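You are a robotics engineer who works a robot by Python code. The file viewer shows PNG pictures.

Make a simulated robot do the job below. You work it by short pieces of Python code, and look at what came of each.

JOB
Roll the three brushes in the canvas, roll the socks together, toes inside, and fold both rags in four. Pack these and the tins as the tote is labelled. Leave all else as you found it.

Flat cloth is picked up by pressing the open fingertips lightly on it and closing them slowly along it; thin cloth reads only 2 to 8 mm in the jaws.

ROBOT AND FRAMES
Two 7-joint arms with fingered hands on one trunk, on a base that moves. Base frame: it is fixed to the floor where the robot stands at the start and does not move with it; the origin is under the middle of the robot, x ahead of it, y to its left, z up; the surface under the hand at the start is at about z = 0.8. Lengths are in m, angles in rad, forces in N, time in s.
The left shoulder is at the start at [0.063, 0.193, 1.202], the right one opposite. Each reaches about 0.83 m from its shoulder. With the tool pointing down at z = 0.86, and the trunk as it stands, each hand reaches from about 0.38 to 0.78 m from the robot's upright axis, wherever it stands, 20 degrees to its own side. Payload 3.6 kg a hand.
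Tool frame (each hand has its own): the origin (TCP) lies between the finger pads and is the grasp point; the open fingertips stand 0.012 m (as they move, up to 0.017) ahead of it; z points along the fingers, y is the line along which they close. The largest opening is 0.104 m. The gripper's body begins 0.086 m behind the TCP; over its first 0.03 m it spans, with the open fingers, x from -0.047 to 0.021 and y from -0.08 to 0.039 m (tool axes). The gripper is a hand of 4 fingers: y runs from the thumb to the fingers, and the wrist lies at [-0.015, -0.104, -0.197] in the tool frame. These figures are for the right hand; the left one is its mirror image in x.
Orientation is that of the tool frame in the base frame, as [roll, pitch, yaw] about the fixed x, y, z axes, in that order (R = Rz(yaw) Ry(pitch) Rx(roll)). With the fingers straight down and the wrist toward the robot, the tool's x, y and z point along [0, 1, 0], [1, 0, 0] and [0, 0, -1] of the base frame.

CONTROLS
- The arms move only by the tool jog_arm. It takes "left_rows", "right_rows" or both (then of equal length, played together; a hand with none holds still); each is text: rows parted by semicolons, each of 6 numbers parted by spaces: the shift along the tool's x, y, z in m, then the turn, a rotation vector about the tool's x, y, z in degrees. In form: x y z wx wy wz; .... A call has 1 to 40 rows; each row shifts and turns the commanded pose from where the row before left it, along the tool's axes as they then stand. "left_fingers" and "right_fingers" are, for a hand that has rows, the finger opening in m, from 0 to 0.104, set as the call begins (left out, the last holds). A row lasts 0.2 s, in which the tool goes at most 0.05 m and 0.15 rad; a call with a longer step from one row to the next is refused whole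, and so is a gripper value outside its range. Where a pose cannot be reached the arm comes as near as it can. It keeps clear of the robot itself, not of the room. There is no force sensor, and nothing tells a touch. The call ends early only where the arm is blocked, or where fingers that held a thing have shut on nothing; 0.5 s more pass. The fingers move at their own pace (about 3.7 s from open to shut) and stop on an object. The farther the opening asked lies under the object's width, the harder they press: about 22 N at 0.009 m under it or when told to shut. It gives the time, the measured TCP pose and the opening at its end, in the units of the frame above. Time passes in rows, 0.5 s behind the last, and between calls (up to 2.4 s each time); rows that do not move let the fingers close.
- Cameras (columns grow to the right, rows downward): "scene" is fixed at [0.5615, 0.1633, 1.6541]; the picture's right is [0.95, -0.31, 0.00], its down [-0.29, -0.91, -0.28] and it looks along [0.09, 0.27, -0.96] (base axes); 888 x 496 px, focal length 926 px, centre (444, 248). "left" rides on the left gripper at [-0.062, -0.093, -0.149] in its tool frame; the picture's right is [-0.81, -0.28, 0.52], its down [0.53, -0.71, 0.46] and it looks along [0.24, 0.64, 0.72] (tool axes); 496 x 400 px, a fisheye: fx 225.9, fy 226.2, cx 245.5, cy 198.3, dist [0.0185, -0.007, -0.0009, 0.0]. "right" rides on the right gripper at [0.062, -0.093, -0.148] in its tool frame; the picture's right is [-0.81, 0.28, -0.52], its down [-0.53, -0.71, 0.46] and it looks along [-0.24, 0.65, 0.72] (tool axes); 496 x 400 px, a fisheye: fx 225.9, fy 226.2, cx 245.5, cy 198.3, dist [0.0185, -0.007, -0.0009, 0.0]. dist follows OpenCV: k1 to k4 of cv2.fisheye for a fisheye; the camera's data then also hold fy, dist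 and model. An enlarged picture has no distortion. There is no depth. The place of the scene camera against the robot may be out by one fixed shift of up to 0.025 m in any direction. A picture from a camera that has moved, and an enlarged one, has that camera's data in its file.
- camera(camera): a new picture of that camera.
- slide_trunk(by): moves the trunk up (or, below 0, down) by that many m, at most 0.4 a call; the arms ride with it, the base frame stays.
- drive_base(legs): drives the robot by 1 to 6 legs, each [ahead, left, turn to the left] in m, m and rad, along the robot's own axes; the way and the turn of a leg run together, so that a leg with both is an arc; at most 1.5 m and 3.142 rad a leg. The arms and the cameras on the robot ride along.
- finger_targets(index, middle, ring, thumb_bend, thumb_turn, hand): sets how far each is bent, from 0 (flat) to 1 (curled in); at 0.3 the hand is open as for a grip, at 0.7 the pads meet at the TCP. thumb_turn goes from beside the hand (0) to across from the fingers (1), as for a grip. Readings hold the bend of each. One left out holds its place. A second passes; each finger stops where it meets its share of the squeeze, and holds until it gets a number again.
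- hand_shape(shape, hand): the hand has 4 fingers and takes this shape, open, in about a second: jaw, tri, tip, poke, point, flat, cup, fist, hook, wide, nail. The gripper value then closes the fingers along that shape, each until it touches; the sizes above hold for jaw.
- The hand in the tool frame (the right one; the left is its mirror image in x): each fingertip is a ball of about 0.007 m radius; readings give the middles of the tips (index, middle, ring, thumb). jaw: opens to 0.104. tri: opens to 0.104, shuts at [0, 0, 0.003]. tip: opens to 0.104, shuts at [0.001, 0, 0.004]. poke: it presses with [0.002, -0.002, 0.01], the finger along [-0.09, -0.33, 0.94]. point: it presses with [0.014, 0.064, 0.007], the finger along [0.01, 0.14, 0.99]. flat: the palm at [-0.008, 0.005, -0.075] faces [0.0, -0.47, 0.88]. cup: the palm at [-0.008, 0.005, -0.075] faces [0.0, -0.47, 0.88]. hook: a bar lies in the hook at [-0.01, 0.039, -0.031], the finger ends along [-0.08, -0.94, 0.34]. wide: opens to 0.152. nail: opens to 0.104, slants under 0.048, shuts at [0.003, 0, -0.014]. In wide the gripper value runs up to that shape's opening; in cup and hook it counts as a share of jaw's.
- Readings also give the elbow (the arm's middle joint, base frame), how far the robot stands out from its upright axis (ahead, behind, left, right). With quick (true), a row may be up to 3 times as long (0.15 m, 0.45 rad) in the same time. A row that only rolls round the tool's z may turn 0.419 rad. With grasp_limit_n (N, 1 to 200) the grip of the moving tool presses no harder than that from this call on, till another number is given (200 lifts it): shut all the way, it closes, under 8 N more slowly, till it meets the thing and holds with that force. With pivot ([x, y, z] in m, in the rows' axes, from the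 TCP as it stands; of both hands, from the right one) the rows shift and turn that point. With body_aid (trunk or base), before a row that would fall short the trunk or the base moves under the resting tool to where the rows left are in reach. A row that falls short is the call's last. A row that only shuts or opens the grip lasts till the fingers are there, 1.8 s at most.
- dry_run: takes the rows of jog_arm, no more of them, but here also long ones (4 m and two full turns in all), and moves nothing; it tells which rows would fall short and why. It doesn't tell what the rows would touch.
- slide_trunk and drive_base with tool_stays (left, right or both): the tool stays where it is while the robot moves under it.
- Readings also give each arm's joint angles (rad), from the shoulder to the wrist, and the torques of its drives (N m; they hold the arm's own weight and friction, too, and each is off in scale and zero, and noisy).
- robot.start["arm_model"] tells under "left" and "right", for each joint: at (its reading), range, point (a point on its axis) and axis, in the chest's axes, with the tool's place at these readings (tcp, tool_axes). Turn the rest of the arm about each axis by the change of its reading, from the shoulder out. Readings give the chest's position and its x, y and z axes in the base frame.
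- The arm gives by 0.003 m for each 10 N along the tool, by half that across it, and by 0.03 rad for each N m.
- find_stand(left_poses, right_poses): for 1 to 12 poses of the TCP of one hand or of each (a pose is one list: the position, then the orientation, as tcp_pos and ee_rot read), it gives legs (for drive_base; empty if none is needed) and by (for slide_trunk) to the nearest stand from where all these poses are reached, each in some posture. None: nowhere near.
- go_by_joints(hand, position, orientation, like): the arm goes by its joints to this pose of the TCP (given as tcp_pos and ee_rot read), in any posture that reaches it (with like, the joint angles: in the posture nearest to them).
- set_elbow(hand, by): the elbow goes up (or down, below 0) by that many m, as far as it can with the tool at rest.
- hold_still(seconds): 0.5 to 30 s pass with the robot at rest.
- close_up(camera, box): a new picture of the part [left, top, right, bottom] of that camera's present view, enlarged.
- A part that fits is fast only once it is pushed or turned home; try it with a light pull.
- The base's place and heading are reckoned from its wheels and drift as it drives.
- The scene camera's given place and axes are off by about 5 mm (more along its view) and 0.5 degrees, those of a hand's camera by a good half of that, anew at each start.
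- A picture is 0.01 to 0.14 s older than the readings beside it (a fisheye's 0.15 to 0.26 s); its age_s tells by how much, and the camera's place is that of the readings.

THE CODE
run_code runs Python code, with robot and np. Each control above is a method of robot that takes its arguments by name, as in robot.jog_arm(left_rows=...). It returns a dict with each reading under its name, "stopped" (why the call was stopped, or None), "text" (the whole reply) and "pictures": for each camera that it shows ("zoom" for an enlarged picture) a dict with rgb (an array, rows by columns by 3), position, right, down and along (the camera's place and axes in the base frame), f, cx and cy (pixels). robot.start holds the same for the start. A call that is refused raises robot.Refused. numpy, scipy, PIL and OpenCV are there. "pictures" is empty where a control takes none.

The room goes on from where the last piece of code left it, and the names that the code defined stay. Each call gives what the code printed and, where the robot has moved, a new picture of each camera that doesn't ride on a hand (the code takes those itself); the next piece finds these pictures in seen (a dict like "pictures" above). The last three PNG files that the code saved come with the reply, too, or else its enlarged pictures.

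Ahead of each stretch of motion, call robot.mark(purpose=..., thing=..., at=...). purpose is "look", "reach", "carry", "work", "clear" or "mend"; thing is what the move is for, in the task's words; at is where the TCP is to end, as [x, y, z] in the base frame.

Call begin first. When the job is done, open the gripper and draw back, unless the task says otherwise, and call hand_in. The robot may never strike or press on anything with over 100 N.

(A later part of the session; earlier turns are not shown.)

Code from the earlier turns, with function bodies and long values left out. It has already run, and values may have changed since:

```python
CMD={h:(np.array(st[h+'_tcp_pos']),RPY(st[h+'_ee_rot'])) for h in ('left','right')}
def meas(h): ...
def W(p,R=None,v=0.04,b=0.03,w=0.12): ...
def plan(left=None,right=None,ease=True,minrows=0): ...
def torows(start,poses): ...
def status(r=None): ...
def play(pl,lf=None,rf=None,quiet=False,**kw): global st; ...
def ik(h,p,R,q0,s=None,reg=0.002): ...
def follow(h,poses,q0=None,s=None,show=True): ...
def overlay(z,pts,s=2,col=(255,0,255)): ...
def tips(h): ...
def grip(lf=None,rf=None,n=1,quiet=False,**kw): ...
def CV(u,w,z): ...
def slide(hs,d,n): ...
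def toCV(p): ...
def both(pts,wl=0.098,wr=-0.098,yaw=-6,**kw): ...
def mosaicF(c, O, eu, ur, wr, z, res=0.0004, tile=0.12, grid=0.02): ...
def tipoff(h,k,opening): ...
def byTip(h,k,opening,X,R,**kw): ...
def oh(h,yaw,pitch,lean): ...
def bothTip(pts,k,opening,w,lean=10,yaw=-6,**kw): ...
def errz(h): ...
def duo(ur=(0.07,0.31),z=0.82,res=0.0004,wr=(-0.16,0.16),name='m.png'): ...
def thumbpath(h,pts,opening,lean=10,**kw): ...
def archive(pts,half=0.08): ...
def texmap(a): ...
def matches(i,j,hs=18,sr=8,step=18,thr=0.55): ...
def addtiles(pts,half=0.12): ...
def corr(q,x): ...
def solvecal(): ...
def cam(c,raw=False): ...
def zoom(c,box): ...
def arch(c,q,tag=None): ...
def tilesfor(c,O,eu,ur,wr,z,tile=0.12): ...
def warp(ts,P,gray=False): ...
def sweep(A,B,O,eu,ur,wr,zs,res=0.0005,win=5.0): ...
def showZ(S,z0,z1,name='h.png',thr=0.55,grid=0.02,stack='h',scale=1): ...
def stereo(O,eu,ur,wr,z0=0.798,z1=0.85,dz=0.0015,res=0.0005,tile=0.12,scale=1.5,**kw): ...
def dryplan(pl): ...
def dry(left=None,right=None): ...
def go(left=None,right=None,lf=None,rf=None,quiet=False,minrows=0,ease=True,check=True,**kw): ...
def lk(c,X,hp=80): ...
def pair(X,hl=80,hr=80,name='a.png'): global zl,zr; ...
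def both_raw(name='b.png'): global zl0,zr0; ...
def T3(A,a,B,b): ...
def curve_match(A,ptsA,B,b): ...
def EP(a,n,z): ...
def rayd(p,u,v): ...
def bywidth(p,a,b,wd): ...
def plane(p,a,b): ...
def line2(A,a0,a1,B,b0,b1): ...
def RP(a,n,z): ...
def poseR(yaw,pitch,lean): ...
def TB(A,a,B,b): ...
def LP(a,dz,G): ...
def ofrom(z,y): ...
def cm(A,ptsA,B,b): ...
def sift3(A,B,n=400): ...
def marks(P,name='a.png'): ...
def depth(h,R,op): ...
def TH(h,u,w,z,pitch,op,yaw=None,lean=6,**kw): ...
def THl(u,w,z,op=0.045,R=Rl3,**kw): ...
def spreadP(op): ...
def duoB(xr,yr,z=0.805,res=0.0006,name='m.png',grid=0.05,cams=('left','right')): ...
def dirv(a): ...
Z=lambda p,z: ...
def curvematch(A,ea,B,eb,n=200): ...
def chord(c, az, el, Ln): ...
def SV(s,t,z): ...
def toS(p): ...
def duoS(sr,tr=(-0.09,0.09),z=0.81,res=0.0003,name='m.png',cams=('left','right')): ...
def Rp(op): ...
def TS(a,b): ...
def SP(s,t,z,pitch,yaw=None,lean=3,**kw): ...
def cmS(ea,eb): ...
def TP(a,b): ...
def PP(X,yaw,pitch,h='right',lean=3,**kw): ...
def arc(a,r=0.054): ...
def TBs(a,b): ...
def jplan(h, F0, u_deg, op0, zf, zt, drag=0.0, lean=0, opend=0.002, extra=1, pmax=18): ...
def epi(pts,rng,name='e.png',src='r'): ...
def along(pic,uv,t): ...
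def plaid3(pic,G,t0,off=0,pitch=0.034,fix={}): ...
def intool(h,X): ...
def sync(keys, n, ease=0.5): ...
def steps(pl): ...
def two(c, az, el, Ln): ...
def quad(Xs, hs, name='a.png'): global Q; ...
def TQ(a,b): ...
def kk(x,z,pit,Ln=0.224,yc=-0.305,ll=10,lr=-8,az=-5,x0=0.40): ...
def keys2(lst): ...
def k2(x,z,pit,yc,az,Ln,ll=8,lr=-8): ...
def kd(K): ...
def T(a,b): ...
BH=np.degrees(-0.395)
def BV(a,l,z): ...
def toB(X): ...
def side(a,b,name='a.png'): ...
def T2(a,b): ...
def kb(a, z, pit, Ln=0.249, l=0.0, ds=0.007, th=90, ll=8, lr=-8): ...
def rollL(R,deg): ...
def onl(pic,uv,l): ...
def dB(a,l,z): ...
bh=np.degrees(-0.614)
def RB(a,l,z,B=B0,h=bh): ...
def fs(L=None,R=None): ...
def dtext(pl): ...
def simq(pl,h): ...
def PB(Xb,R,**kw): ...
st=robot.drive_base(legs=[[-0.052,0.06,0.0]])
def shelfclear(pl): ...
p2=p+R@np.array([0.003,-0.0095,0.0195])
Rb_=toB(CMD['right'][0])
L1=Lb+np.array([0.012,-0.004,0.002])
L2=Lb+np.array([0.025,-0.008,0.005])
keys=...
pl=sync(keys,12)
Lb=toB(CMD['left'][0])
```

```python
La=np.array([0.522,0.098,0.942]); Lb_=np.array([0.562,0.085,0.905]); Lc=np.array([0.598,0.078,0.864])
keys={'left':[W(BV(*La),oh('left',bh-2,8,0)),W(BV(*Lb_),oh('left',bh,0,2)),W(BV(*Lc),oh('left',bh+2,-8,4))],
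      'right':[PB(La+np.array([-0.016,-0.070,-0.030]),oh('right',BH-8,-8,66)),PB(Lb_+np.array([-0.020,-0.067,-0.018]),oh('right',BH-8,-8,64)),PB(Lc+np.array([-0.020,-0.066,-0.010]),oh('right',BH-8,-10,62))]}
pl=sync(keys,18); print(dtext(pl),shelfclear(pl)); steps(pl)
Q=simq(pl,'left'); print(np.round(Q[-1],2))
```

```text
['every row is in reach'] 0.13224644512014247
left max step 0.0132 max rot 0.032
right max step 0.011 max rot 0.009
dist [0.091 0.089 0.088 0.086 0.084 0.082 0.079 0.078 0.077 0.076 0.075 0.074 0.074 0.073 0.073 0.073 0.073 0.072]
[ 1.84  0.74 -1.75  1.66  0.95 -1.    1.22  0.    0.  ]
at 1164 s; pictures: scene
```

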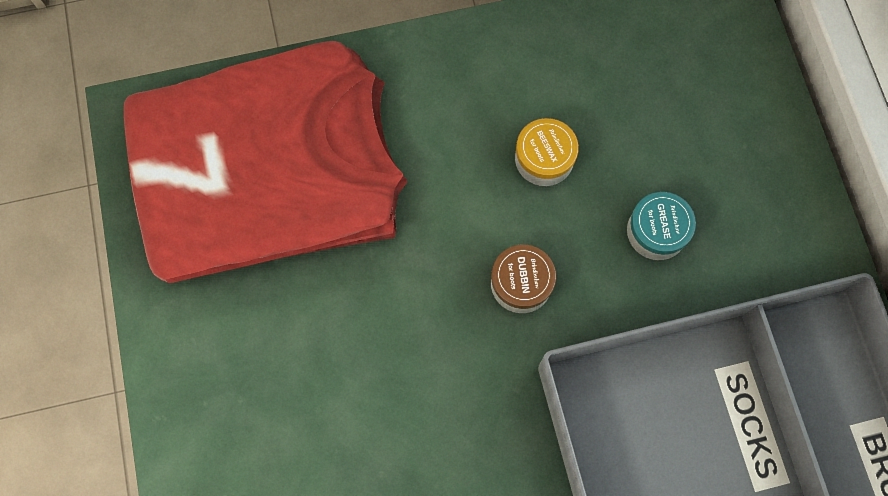

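```python
robot.mark(purpose='mend',thing='blue rag',at=[float(x) for x in BV(*Lc)])
try: play(pl)
except RuntimeError as e: print(e)
pair(BV(0.55,0.07,0.83),110,110)
```

```text
left: p=[ 0.5145 -0.6332  0.8639] err=[-0.1 -0.6 -0.1]mm 0.2deg open=0.0 q=[ 1.86  0.74 -1.77  1.66  0.96 -0.99  1.22]
right: p=[ 0.4703 -0.689   0.8558] err=[ 0.9 -0.4  0.2]mm 0.3deg open=0.0 q=[ 1.66  0.47 -1.86  1.37  0.67  0.    2.06]
t 1168.4 stopped None chest [0.0022, -0.4498, 1.2104] base [-0.0336, -0.4207, -0.612]
right pic starts at col 992 (992, 992, 3) (992, 992, 3)
at 1168 s; pictures: scene, a.png
```

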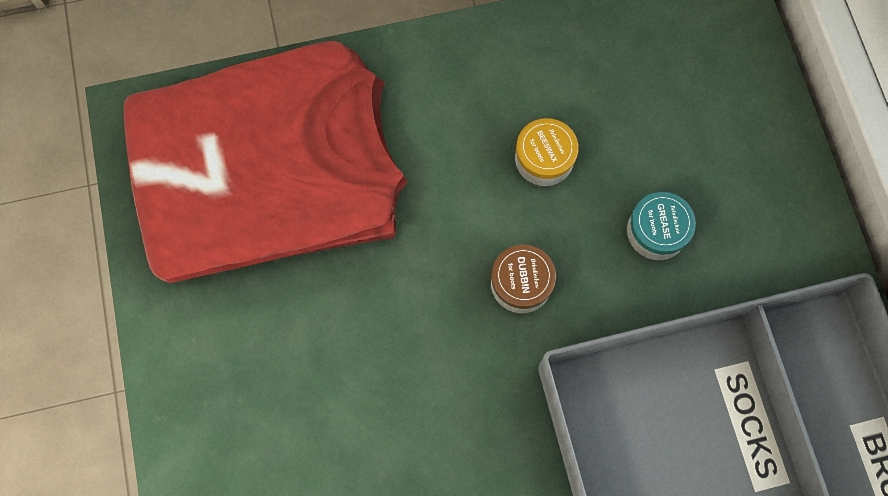

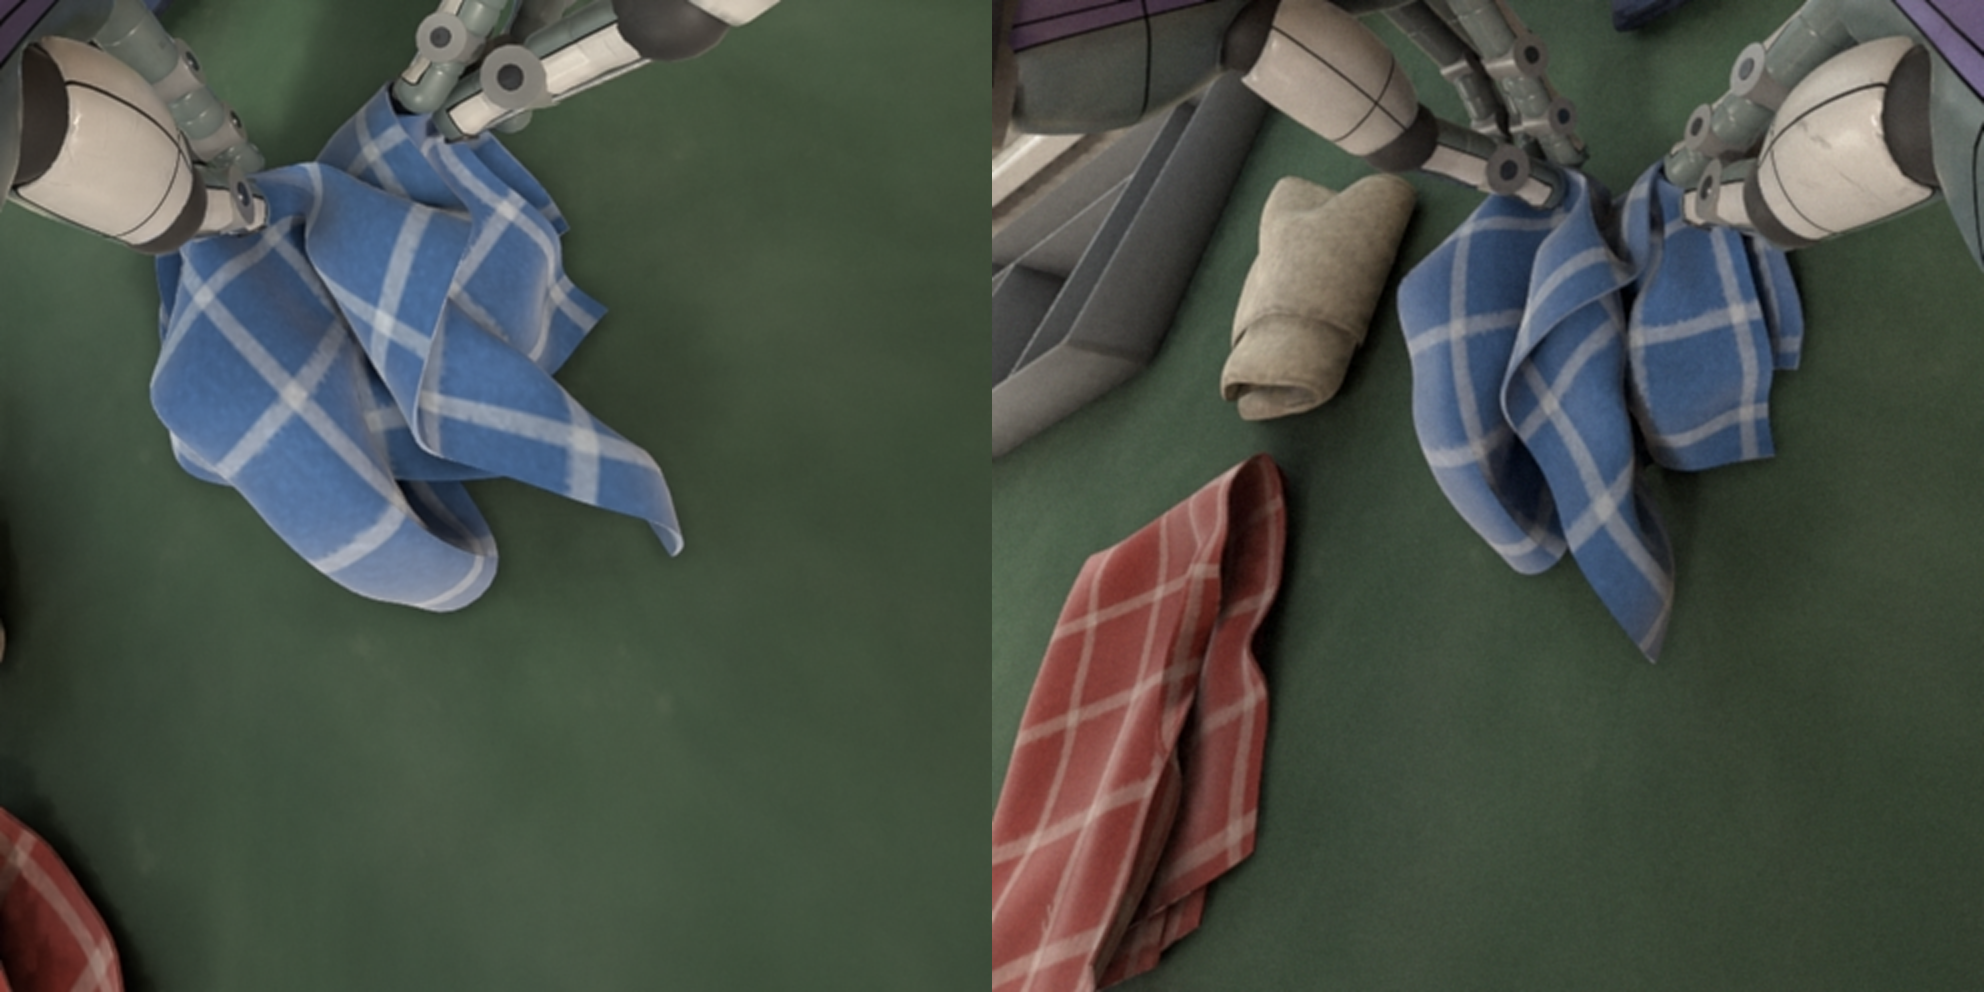

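```python
X,e=TBs((152,395),(1400,290)); print('C',toB(X),e)
p=BV(0.59,0.10,0.905)
robot.mark(purpose='mend',thing='blue rag',at=[float(x) for x in p])
try:
    pl=sync({'left':[W(CMD['left'][0]+dB(0,0,0.001),CMD['left'][1]),W(CMD['left'][0]+dB(0,0.004,0.02),CMD['left'][1]),W(p,oh('left',bh+10,-2,8))]},10)
    play(pl,lf=0.026)
except RuntimeError as e: print(e)
pair(BV(0.55,0.08,0.83),85,90)
```

```text
C [0.5572 0.1271 0.8695] [0.0028 0.0028]
left: p=[ 0.5156 -0.61    0.9052] err=[-0.  -0.8  0.2]mm 0.3deg open=0.0244 q=[ 1.87  0.88 -1.72  1.87  0.81 -1.08  1.46]
right: p=[ 0.4701 -0.6893  0.8558] err=[ 0.7 -0.7  0.2]mm 0.3deg open=0.0 q=[ 1.66  0.47 -1.86  1.37  0.67  0.    2.06]
t 1171.5 stopped None chest [0.0022, -0.4499, 1.2104] base [-0.0336, -0.4207, -0.612]
right pic starts at col 992 (992, 992, 3) (992, 992, 3)
at 1171 s; pictures: scene, a.png
```

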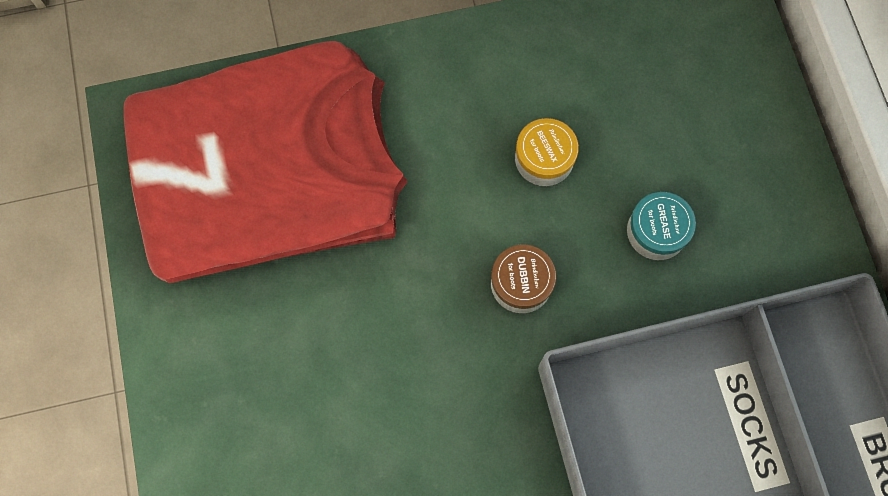

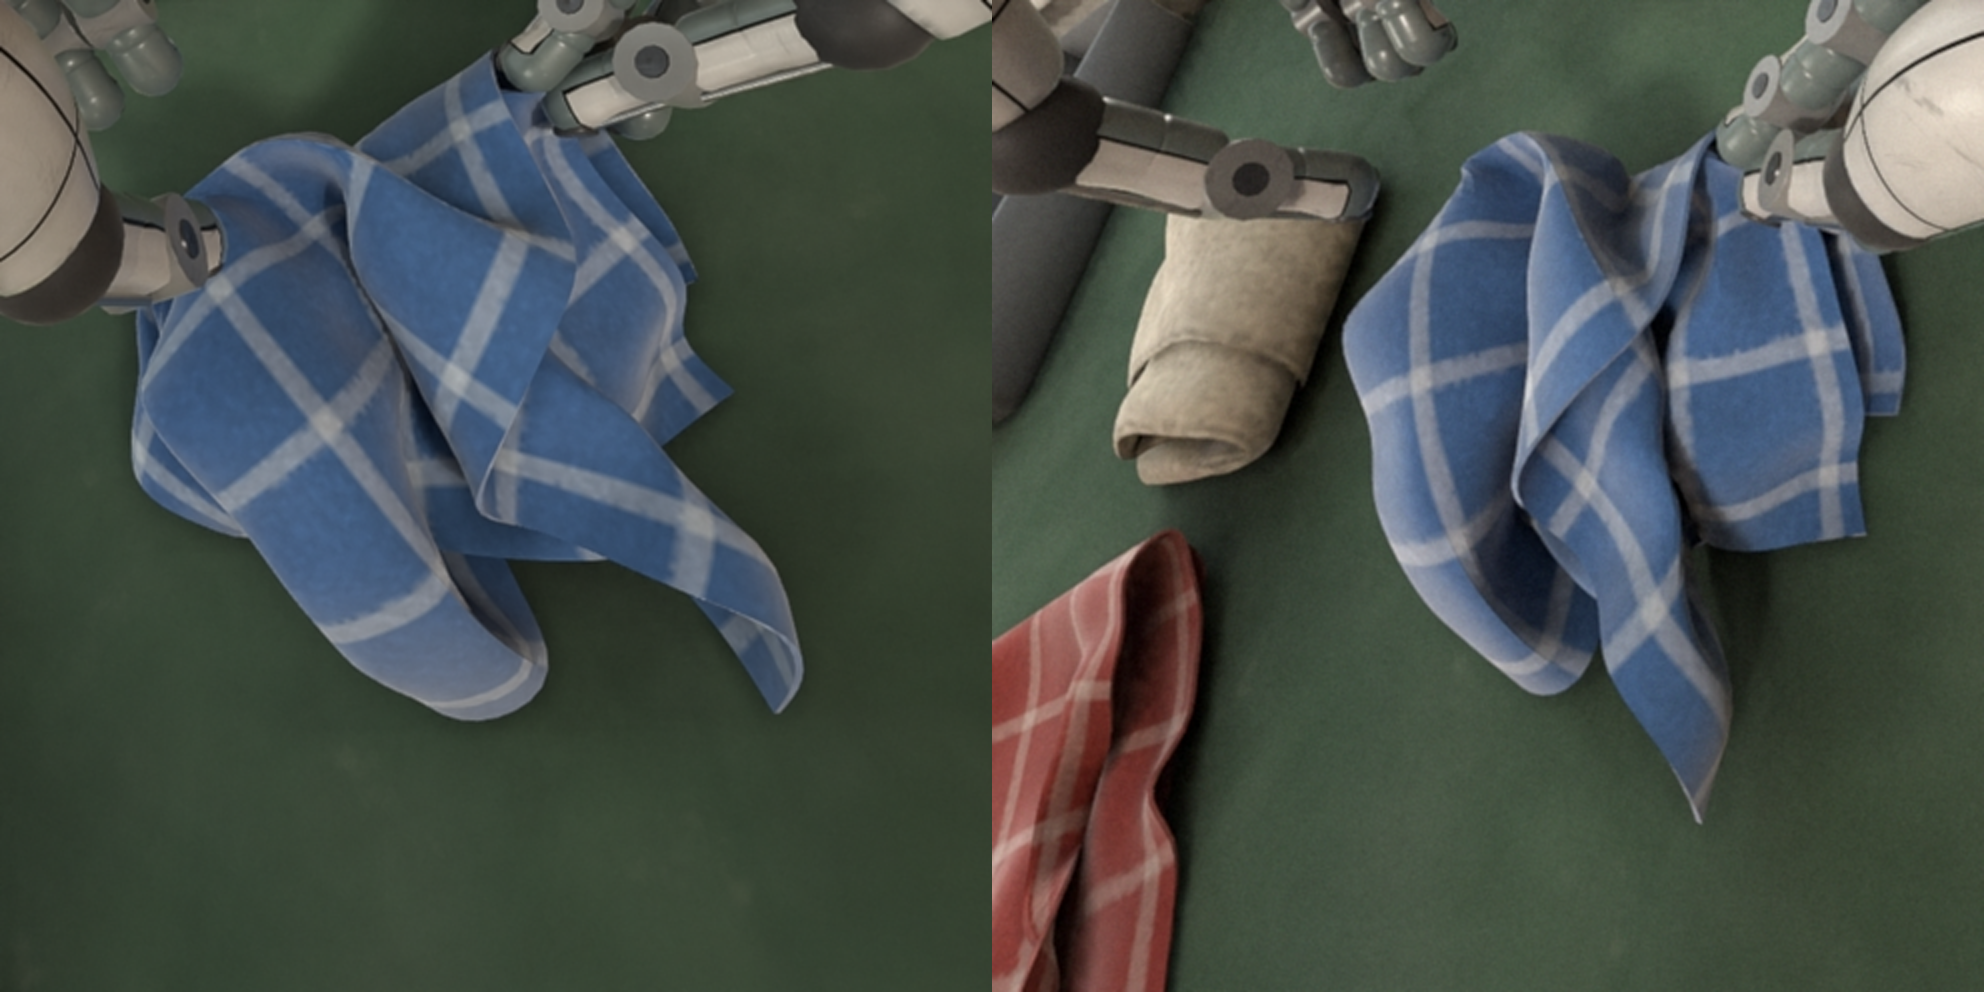

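```python
P={}
for nm,a,b in [('C',(144,398),(1343,328)),('y1',(218,295),(1420,238)),('d',(328,428),(1420,382)),('x1',(228,505),(1368,408)),('x2',(335,640),(1400,555)),('y2',(232,162),(1503,140)),('Yo',(517,425),(1530,425)),('s1',(574,258),(1650,290))]:
    X,e=TBs(a,b); P[nm]=toB(X); print(nm,np.round(toB(X),4),np.round(e,4))
print('right pinch',toB(CMD['right'][0]))
pair(BV(*P['C']),35,35)
```

```text
C [0.552  0.1294 0.8698] [0.0028 0.0028]
y1 [0.5673 0.1037 0.8736] [0.0009 0.0009]
d [0.5343 0.0943 0.8673] [0.0003 0.0003]
x1 [0.5313 0.1222 0.8592] [0.0007 0.0007]
x2 [0.5027 0.1154 0.8422] [0.0002 0.0002]
y2 [0.5954 0.0888 0.8693] [0.0002 0.0002]
Yo [0.5231 0.0602 0.8627] [0.0022 0.0022]
s1 [0.5463 0.0324 0.8642] [0.0037 0.0037]
right pinch [0.5779 0.0089 0.8556]
right pic starts at col 992 (992, 992, 3) (992, 992, 3)
at 1171 s; pictures: a.png
```

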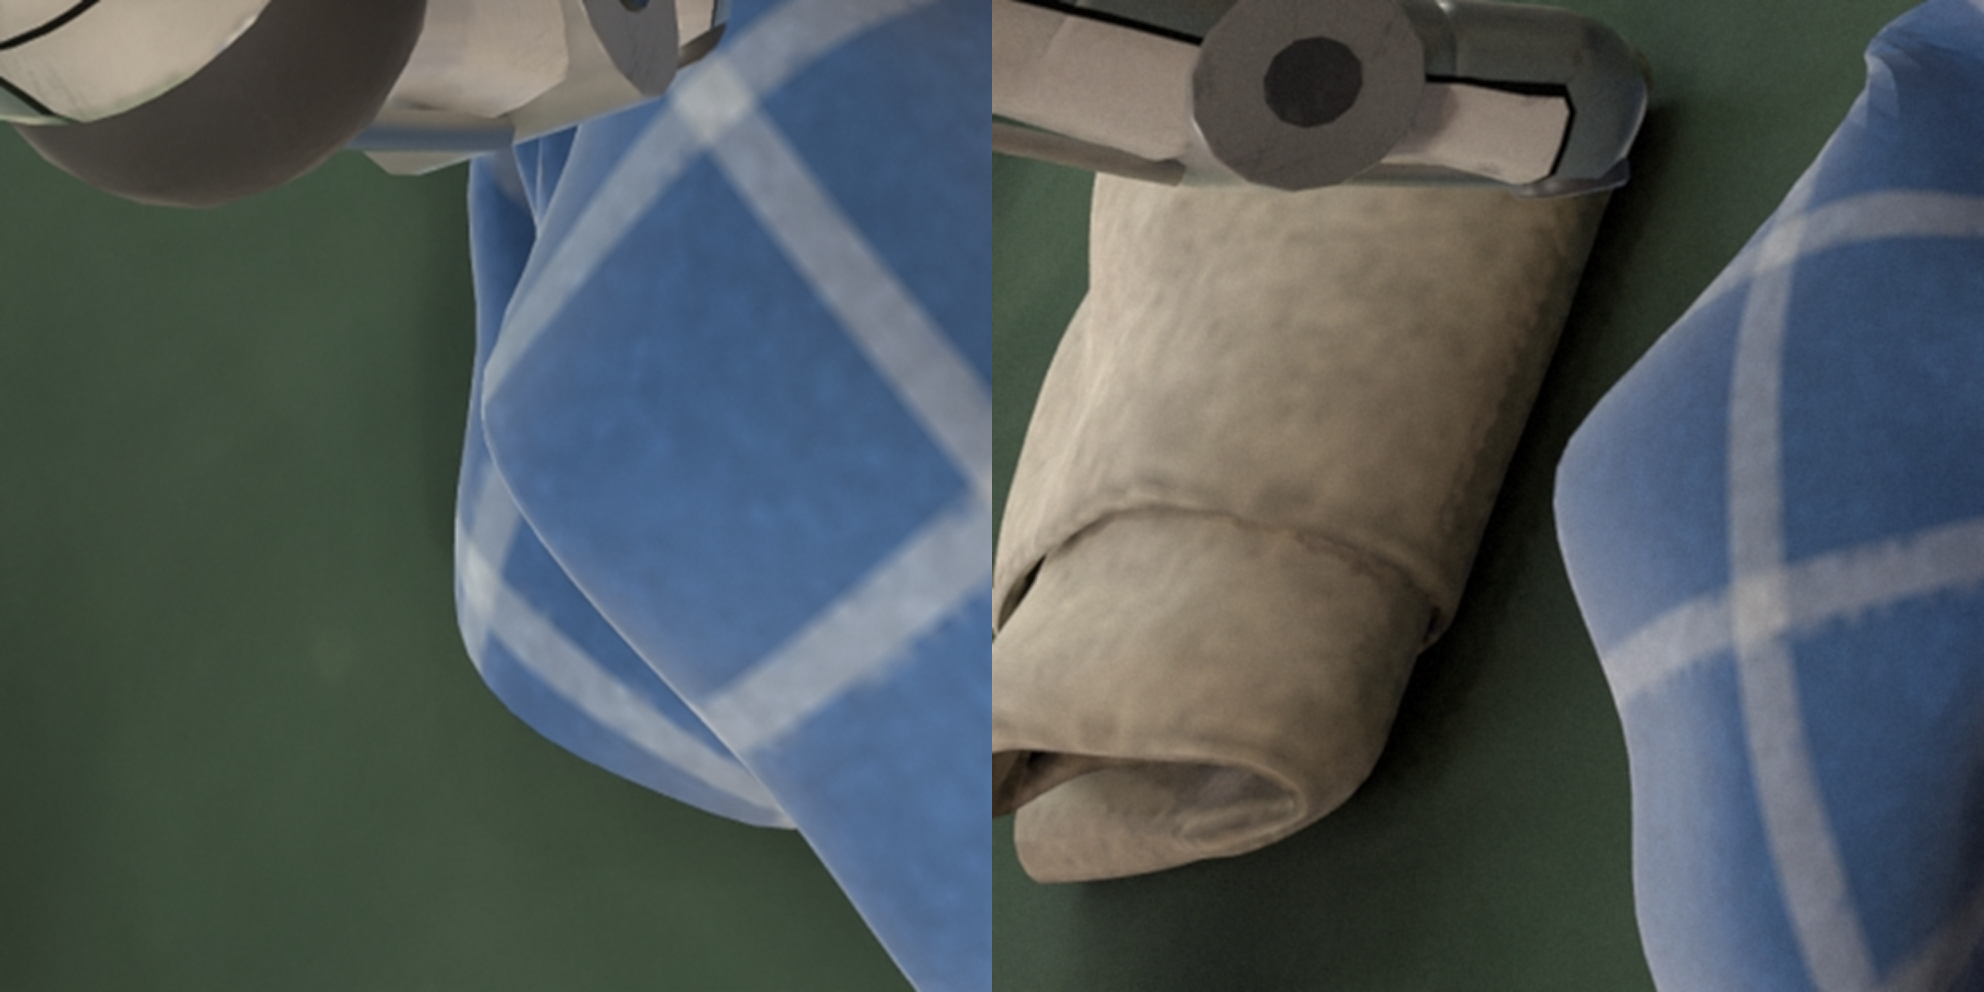

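```python
yd=np.array([0.51,-0.86,0.0]); sd=np.array([0.86,0.51,0.0])
Pc=np.array([0.552,0.1285,0.871])+0.016*yd-0.0065*sd+np.array([0,0,-0.0085])
Rl=oh('left',BH+27,-24,8)
fdir=0.42*(-sd)+np.array([0,0,-0.9])
k=PB(Pc,Rl,v=0.012)
pl=plan([PB(Pc-0.03*fdir,Rl,v=0.02),k],None,True,0); print(dtext(pl),len(pl['left']))
robot.mark(purpose='mend',thing='blue rag',at=[float(x) for x in k['p']])
play(pl,lf=0.029)
print(np.round([toB(t) for t in tips('left')],4))
pair(BV(*Pc),55,50)
```

```text
['every row is in reach'] 9
left: p=[ 0.4888 -0.5848  0.8653] err=[ 0.1 -0.3 -0.4]mm 0.2deg open=0.0309 q=[ 1.83  0.82 -1.69  1.73  1.15 -1.25  1.77]
right: p=[ 0.4701 -0.6892  0.8559] err=[ 0.7 -0.6  0.3]mm 0.3deg open=0.0 q=[ 1.66  0.47 -1.86  1.37  0.67  0.    2.06]
t 1173.6 stopped None chest [0.0024, -0.4499, 1.2098] base [-0.0336, -0.4207, -0.612]
[[0.5758 0.1154 0.8537]
 [0.5662 0.129  0.8515]
 [0.5599 0.1444 0.8526]
 [0.5365 0.1025 0.8723]]
right pic starts at col 992 (992, 992, 3) (992, 992, 3)
at 1174 s; pictures: scene, a.png
```

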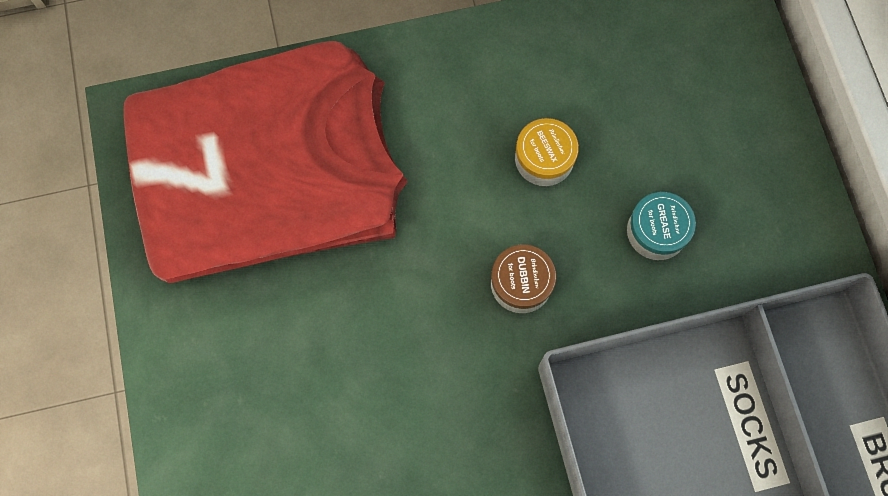

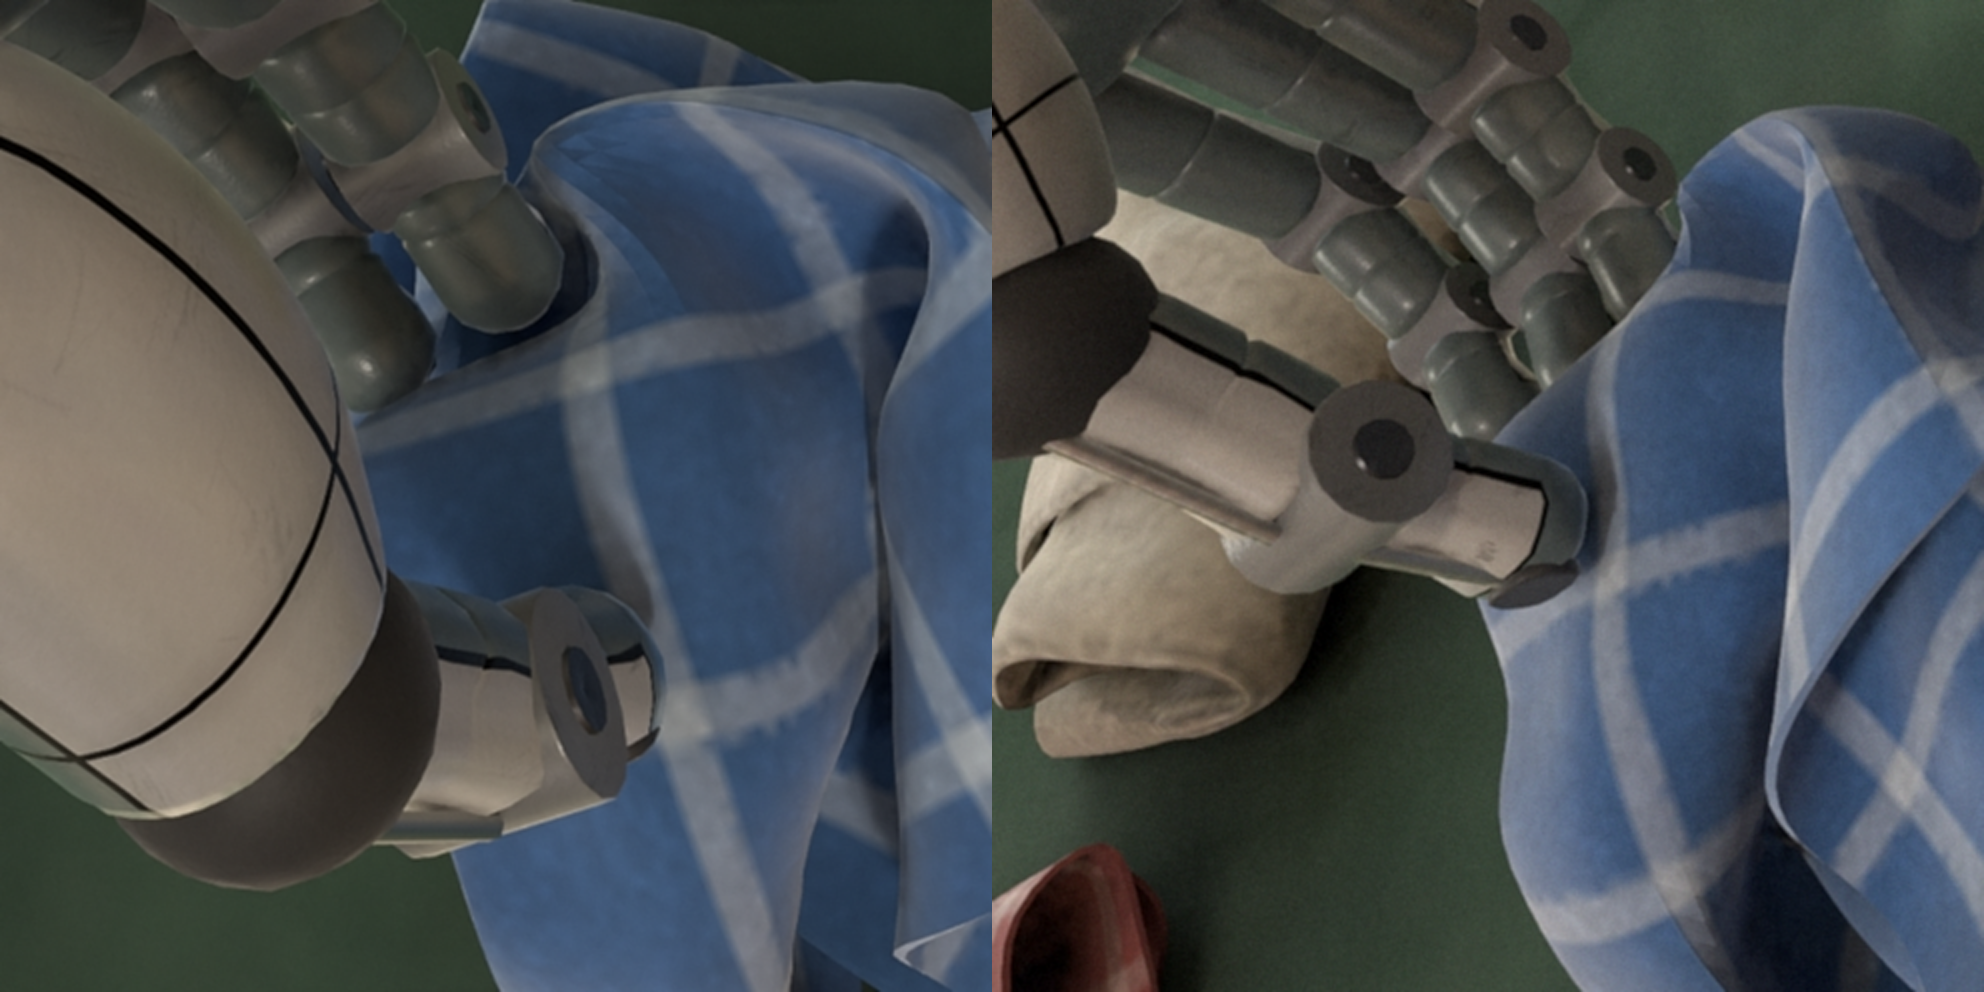

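```python
go(left=[PB(Pc+np.array([-0.001,0,-0.002]),Rl,v=0.002)],lf=0.0,minrows=7,grasp_limit_n=15)
print(st['left_fingertips'])
pair(BV(*Pc),55,50)
```

```text
left: p=[ 0.4879 -0.5845  0.8642] err=[ 0.1 -0.4  0.5]mm 0.2deg open=0.0 q=[ 1.82  0.82 -1.69  1.74  1.15 -1.25  1.77]
right: p=[ 0.47   -0.6892  0.8558] err=[ 0.6 -0.6  0.2]mm 0.3deg open=0.0 q=[ 1.66  0.47 -1.86  1.37  0.67  0.    2.06]
t 1176.6 stopped None chest [0.0024, -0.4499, 1.2098] base [-0.0336, -0.4207, -0.612]
[[-0.0053, 0.0018, 0.0035], [0.0115, 0.0049, 0.0044], [0.0284, 0.0, 0.0008], [0.0054, -0.0094, 0.003]]
right pic starts at col 992 (992, 992, 3) (992, 992, 3)
at 1177 s; pictures: scene, a.png
```

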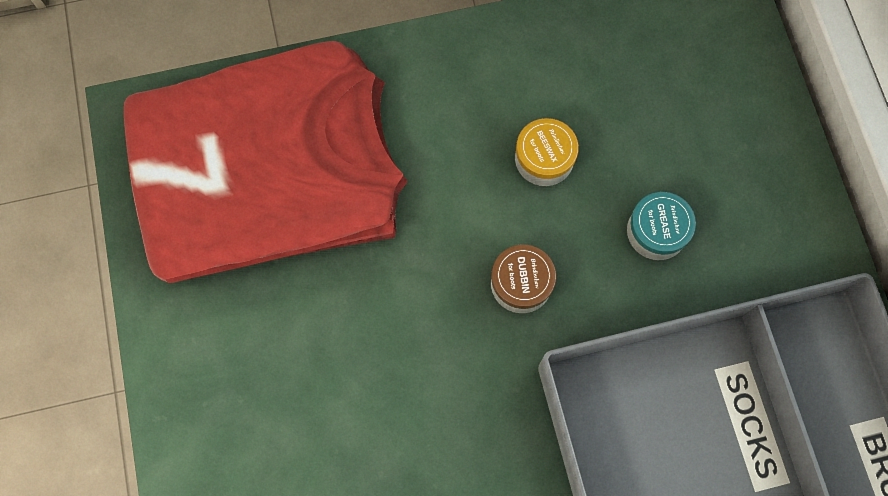

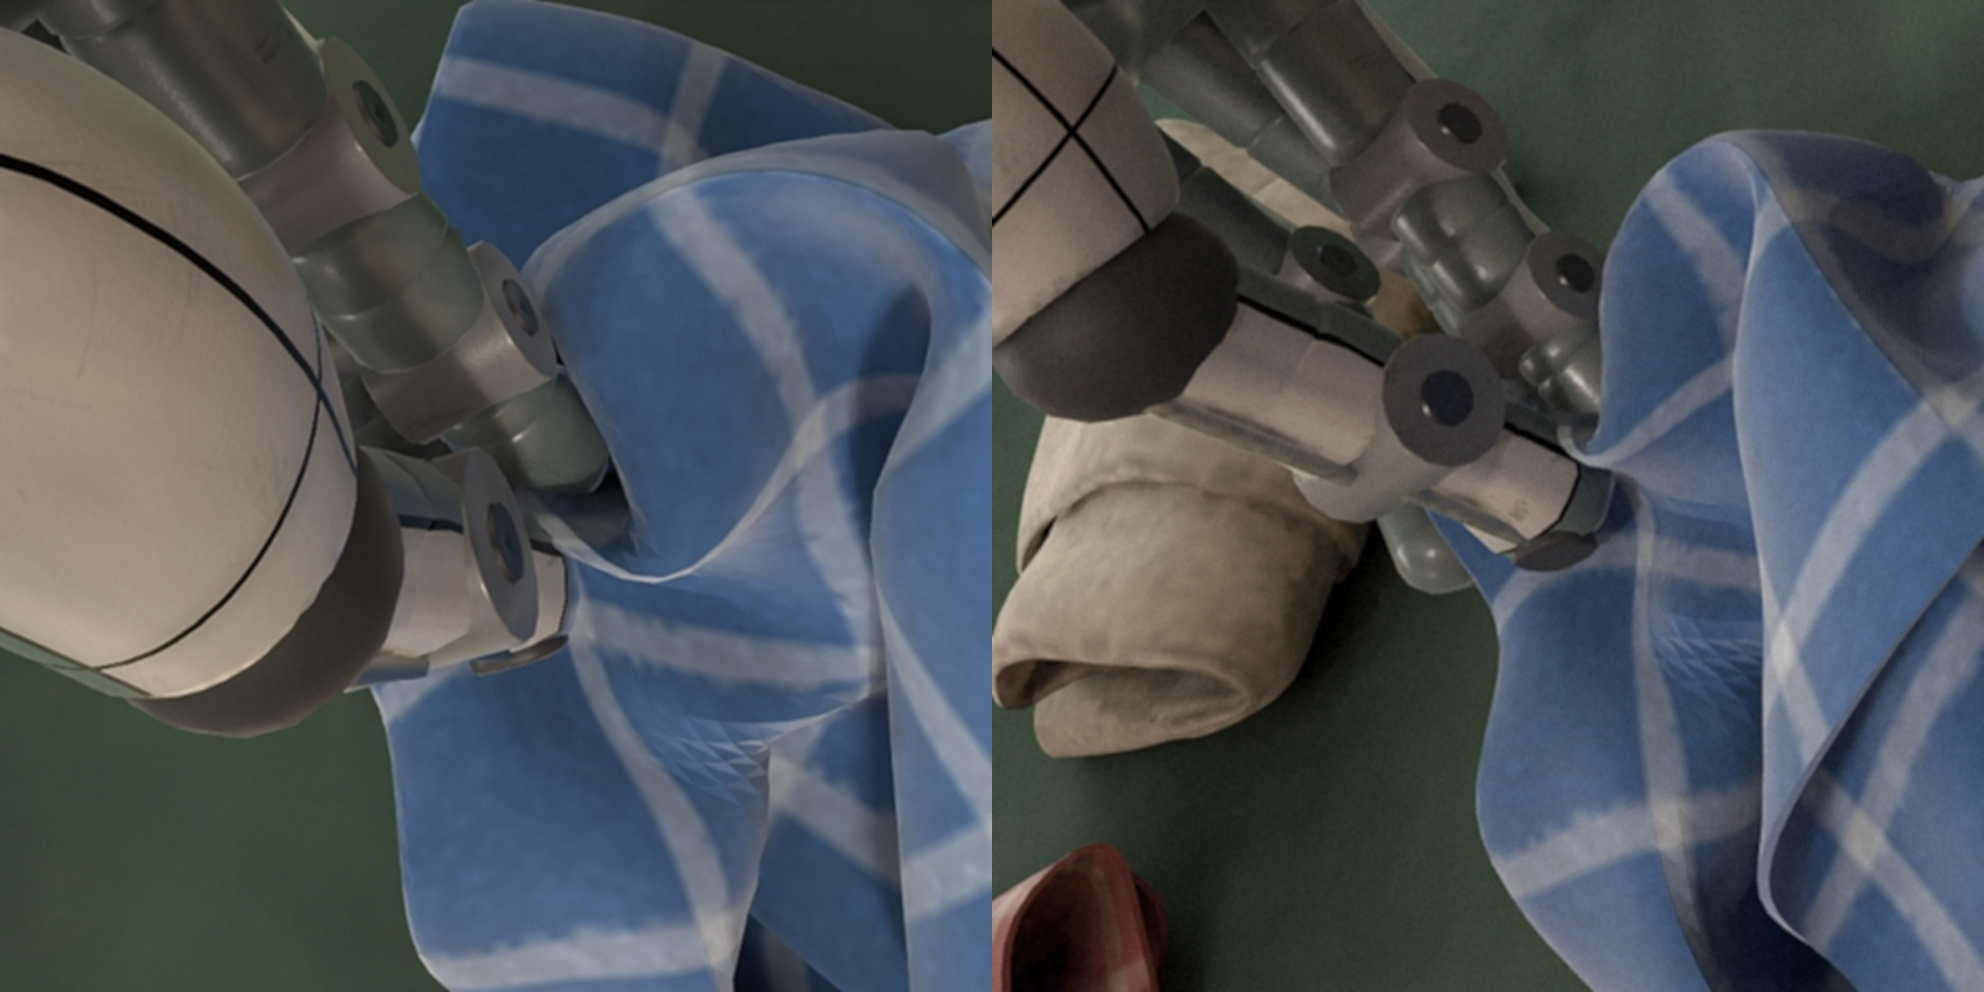

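```python
La=np.array([0.545,0.105,0.925]); Lb_=np.array([0.53,0.10,1.015])
keys={'left':[PB(La,oh('left',BH+14,-12,0)),PB(Lb_,oh('left',BH-2,0,-10))],
      'right':[PB(La+np.array([0.012,-0.094,-0.042]),oh('right',BH-8,-8,66)),PB(Lb_+np.array([-0.004,-0.078,-0.072]),oh('right',BH-6,-4,72))]}
pl=sync(keys,16); print(dtext(pl),shelfclear(pl)); steps(pl)
robot.mark(purpose='mend',thing='blue rag',at=[float(x) for x in BV(*Lb_)])
try: play(pl)
except RuntimeError as e: print(e)
pair(BV(*(Lb_+np.array([0,-0.03,-0.08]))),110,115)
```

```text
['every row is in reach'] 0.1327808553137247
left max step 0.0132 max rot 0.064
right max step 0.0098 max rot 0.02
dist [0.106 0.106 0.106 0.106 0.106 0.106 0.106 0.107 0.108 0.109 0.109 0.109 0.109 0.11  0.11  0.11 ]
left: p=[ 0.4603 -0.5874  1.0181] err=[ 0.3 -0.7 -0.3]mm 0.1deg open=0.0 q=[ 2.19  0.76 -1.73  2.12  1.01 -1.61  1.49]
right: p=[ 0.4254 -0.6605  0.9442] err=[ 0.4 -0.9  0.1]mm 0.3deg open=0.0 q=[ 1.46  0.69 -1.49  1.77  0.56 -0.13  1.98]
t 1180.3 stopped None chest [0.0028, -0.4503, 1.2082] base [-0.0336, -0.4206, -0.612]
right pic starts at col 992 (992, 992, 3) (992, 992, 3)
at 1181 s; pictures: scene, a.png
```

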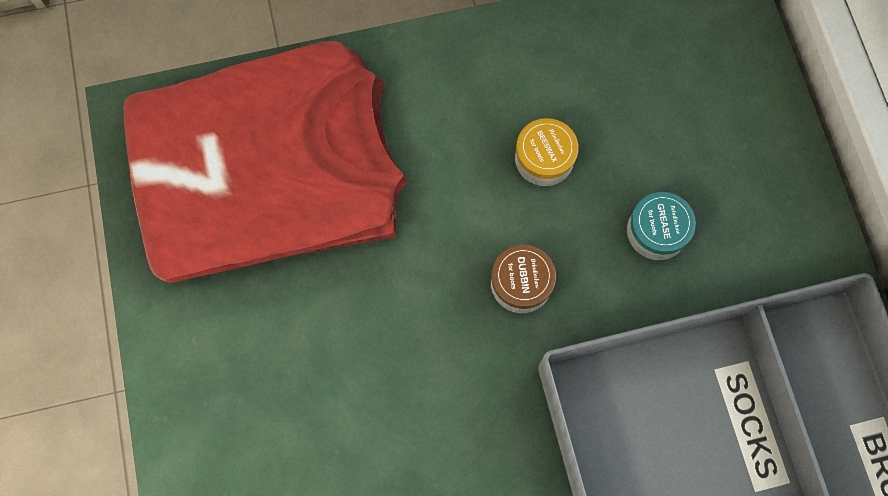

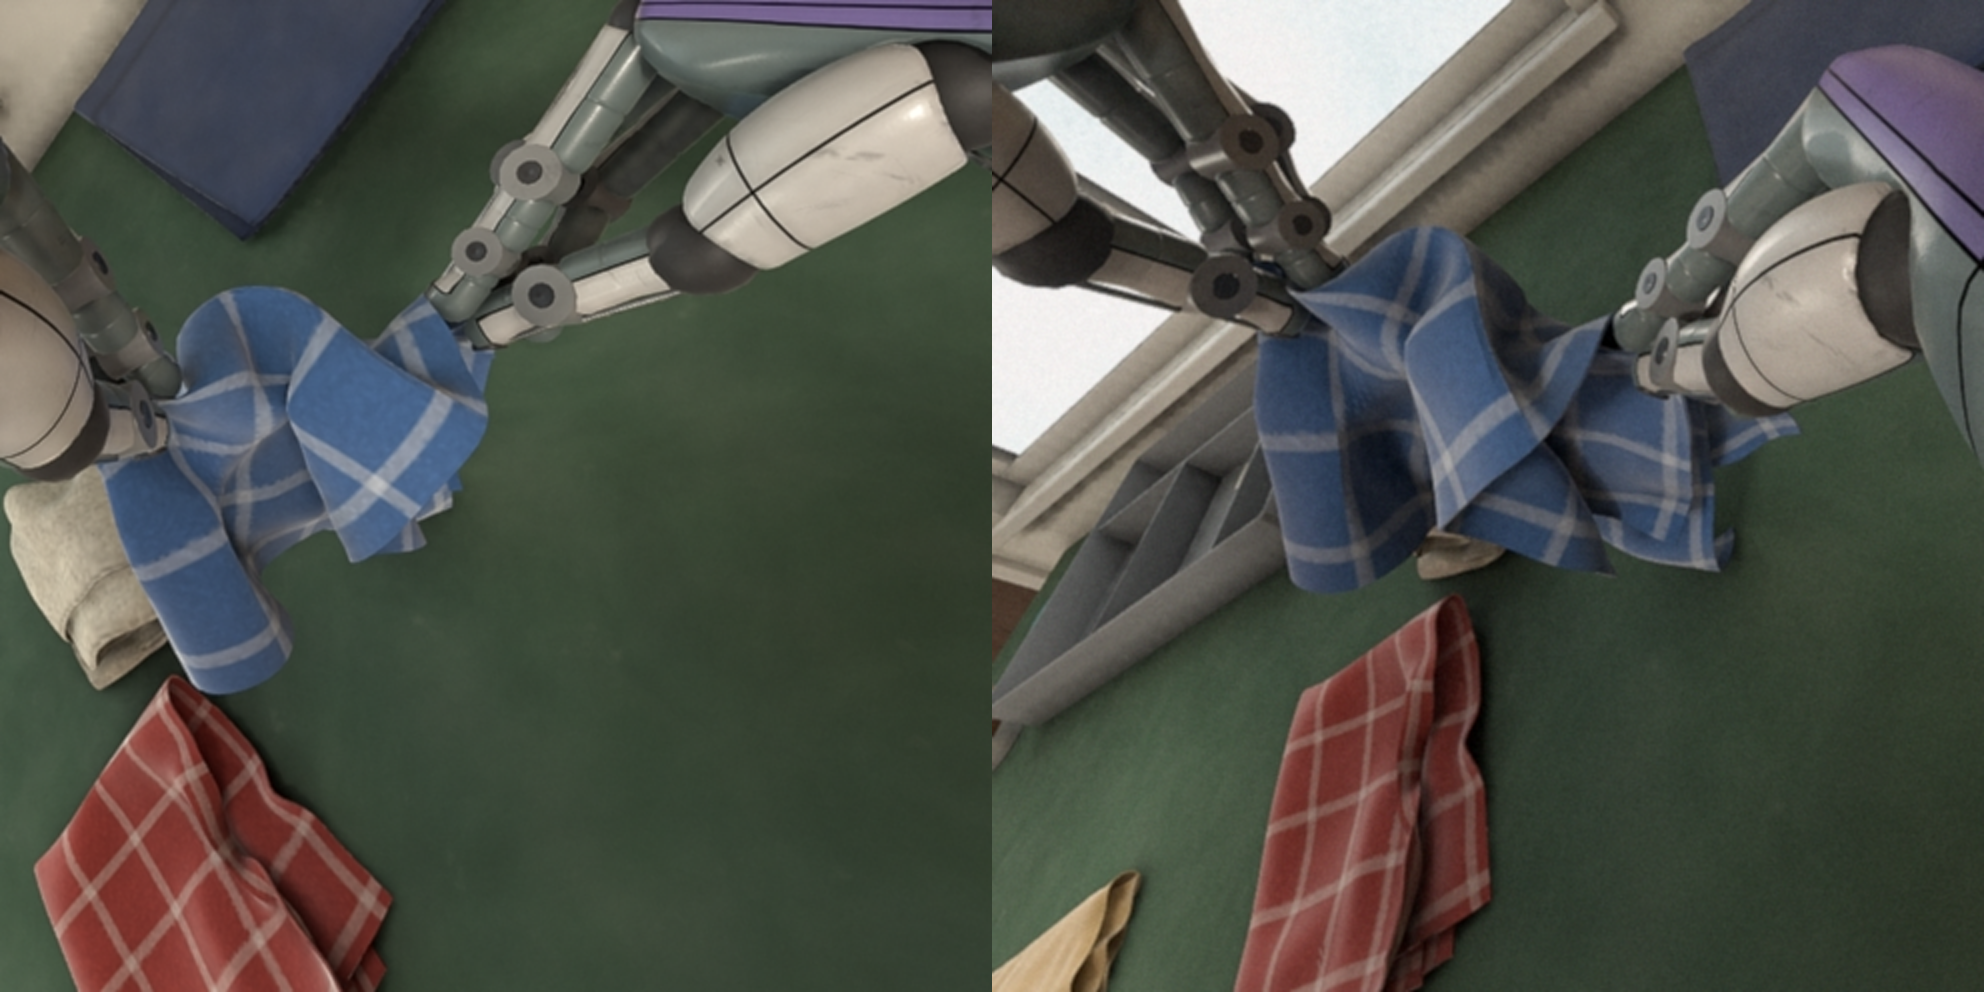

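```python
Lp=toB(CMD['left'][0]+CMD['left'][1]@np.array([0,0,0.0035])); Rp=toB(CMD['right'][0]+CMD['right'][1]@np.array([0,0,0.0035])); print(Lp,Rp-Lp)
for nm,a,b in [('Yo',(420,521),(1457,505)),('s0 cross',(375,486),(1450,465)),('s1 end',(486,410),(1545,432)),('s1 cross',(443,398),(1518,398)),('s2 end',(452,325),(1597,340)),('flute',(352,562),(1440,528)),('arch',(232,290),(1424,228)),('arch2',(330,320),(1474,280)),('tube bottom',(215,690),(1320,592)),('L1 corner',(425,545),(1612,574))]:
    X,e=TBs(a,b); print(nm,np.round(toB(X)-Lp,4),np.round(e,4))
both_raw()
```

```text
[0.53  0.1   1.015] [-0.004 -0.078 -0.072]
Yo [-0.0487 -0.0338 -0.0547] [0.0009 0.0009]
s0 cross [-0.0372 -0.0286 -0.0516] [0.0003 0.0003]
s1 end [-0.0348 -0.0653 -0.0521] [0.0004 0.0004]
s1 cross [-0.028  -0.0592 -0.0456] [0.0009 0.0009]
s2 end [-0.0087 -0.0721 -0.0553] [0.0008 0.0008]
flute [-0.0462 -0.0052 -0.0693] [0.0004 0.0004]
arch [ 0.0182 -0.0323 -0.0132] [0.0006 0.0006]
arch2 [ 0.     -0.0493 -0.0265] [0.0008 0.0008]
tube bottom [-0.0591  0.0592 -0.0724] [0.0009 0.0009]
L1 corner [-0.0371 -0.0076 -0.1405] [0.0005 0.0005]
at 1184 s; pictures: b.png
```

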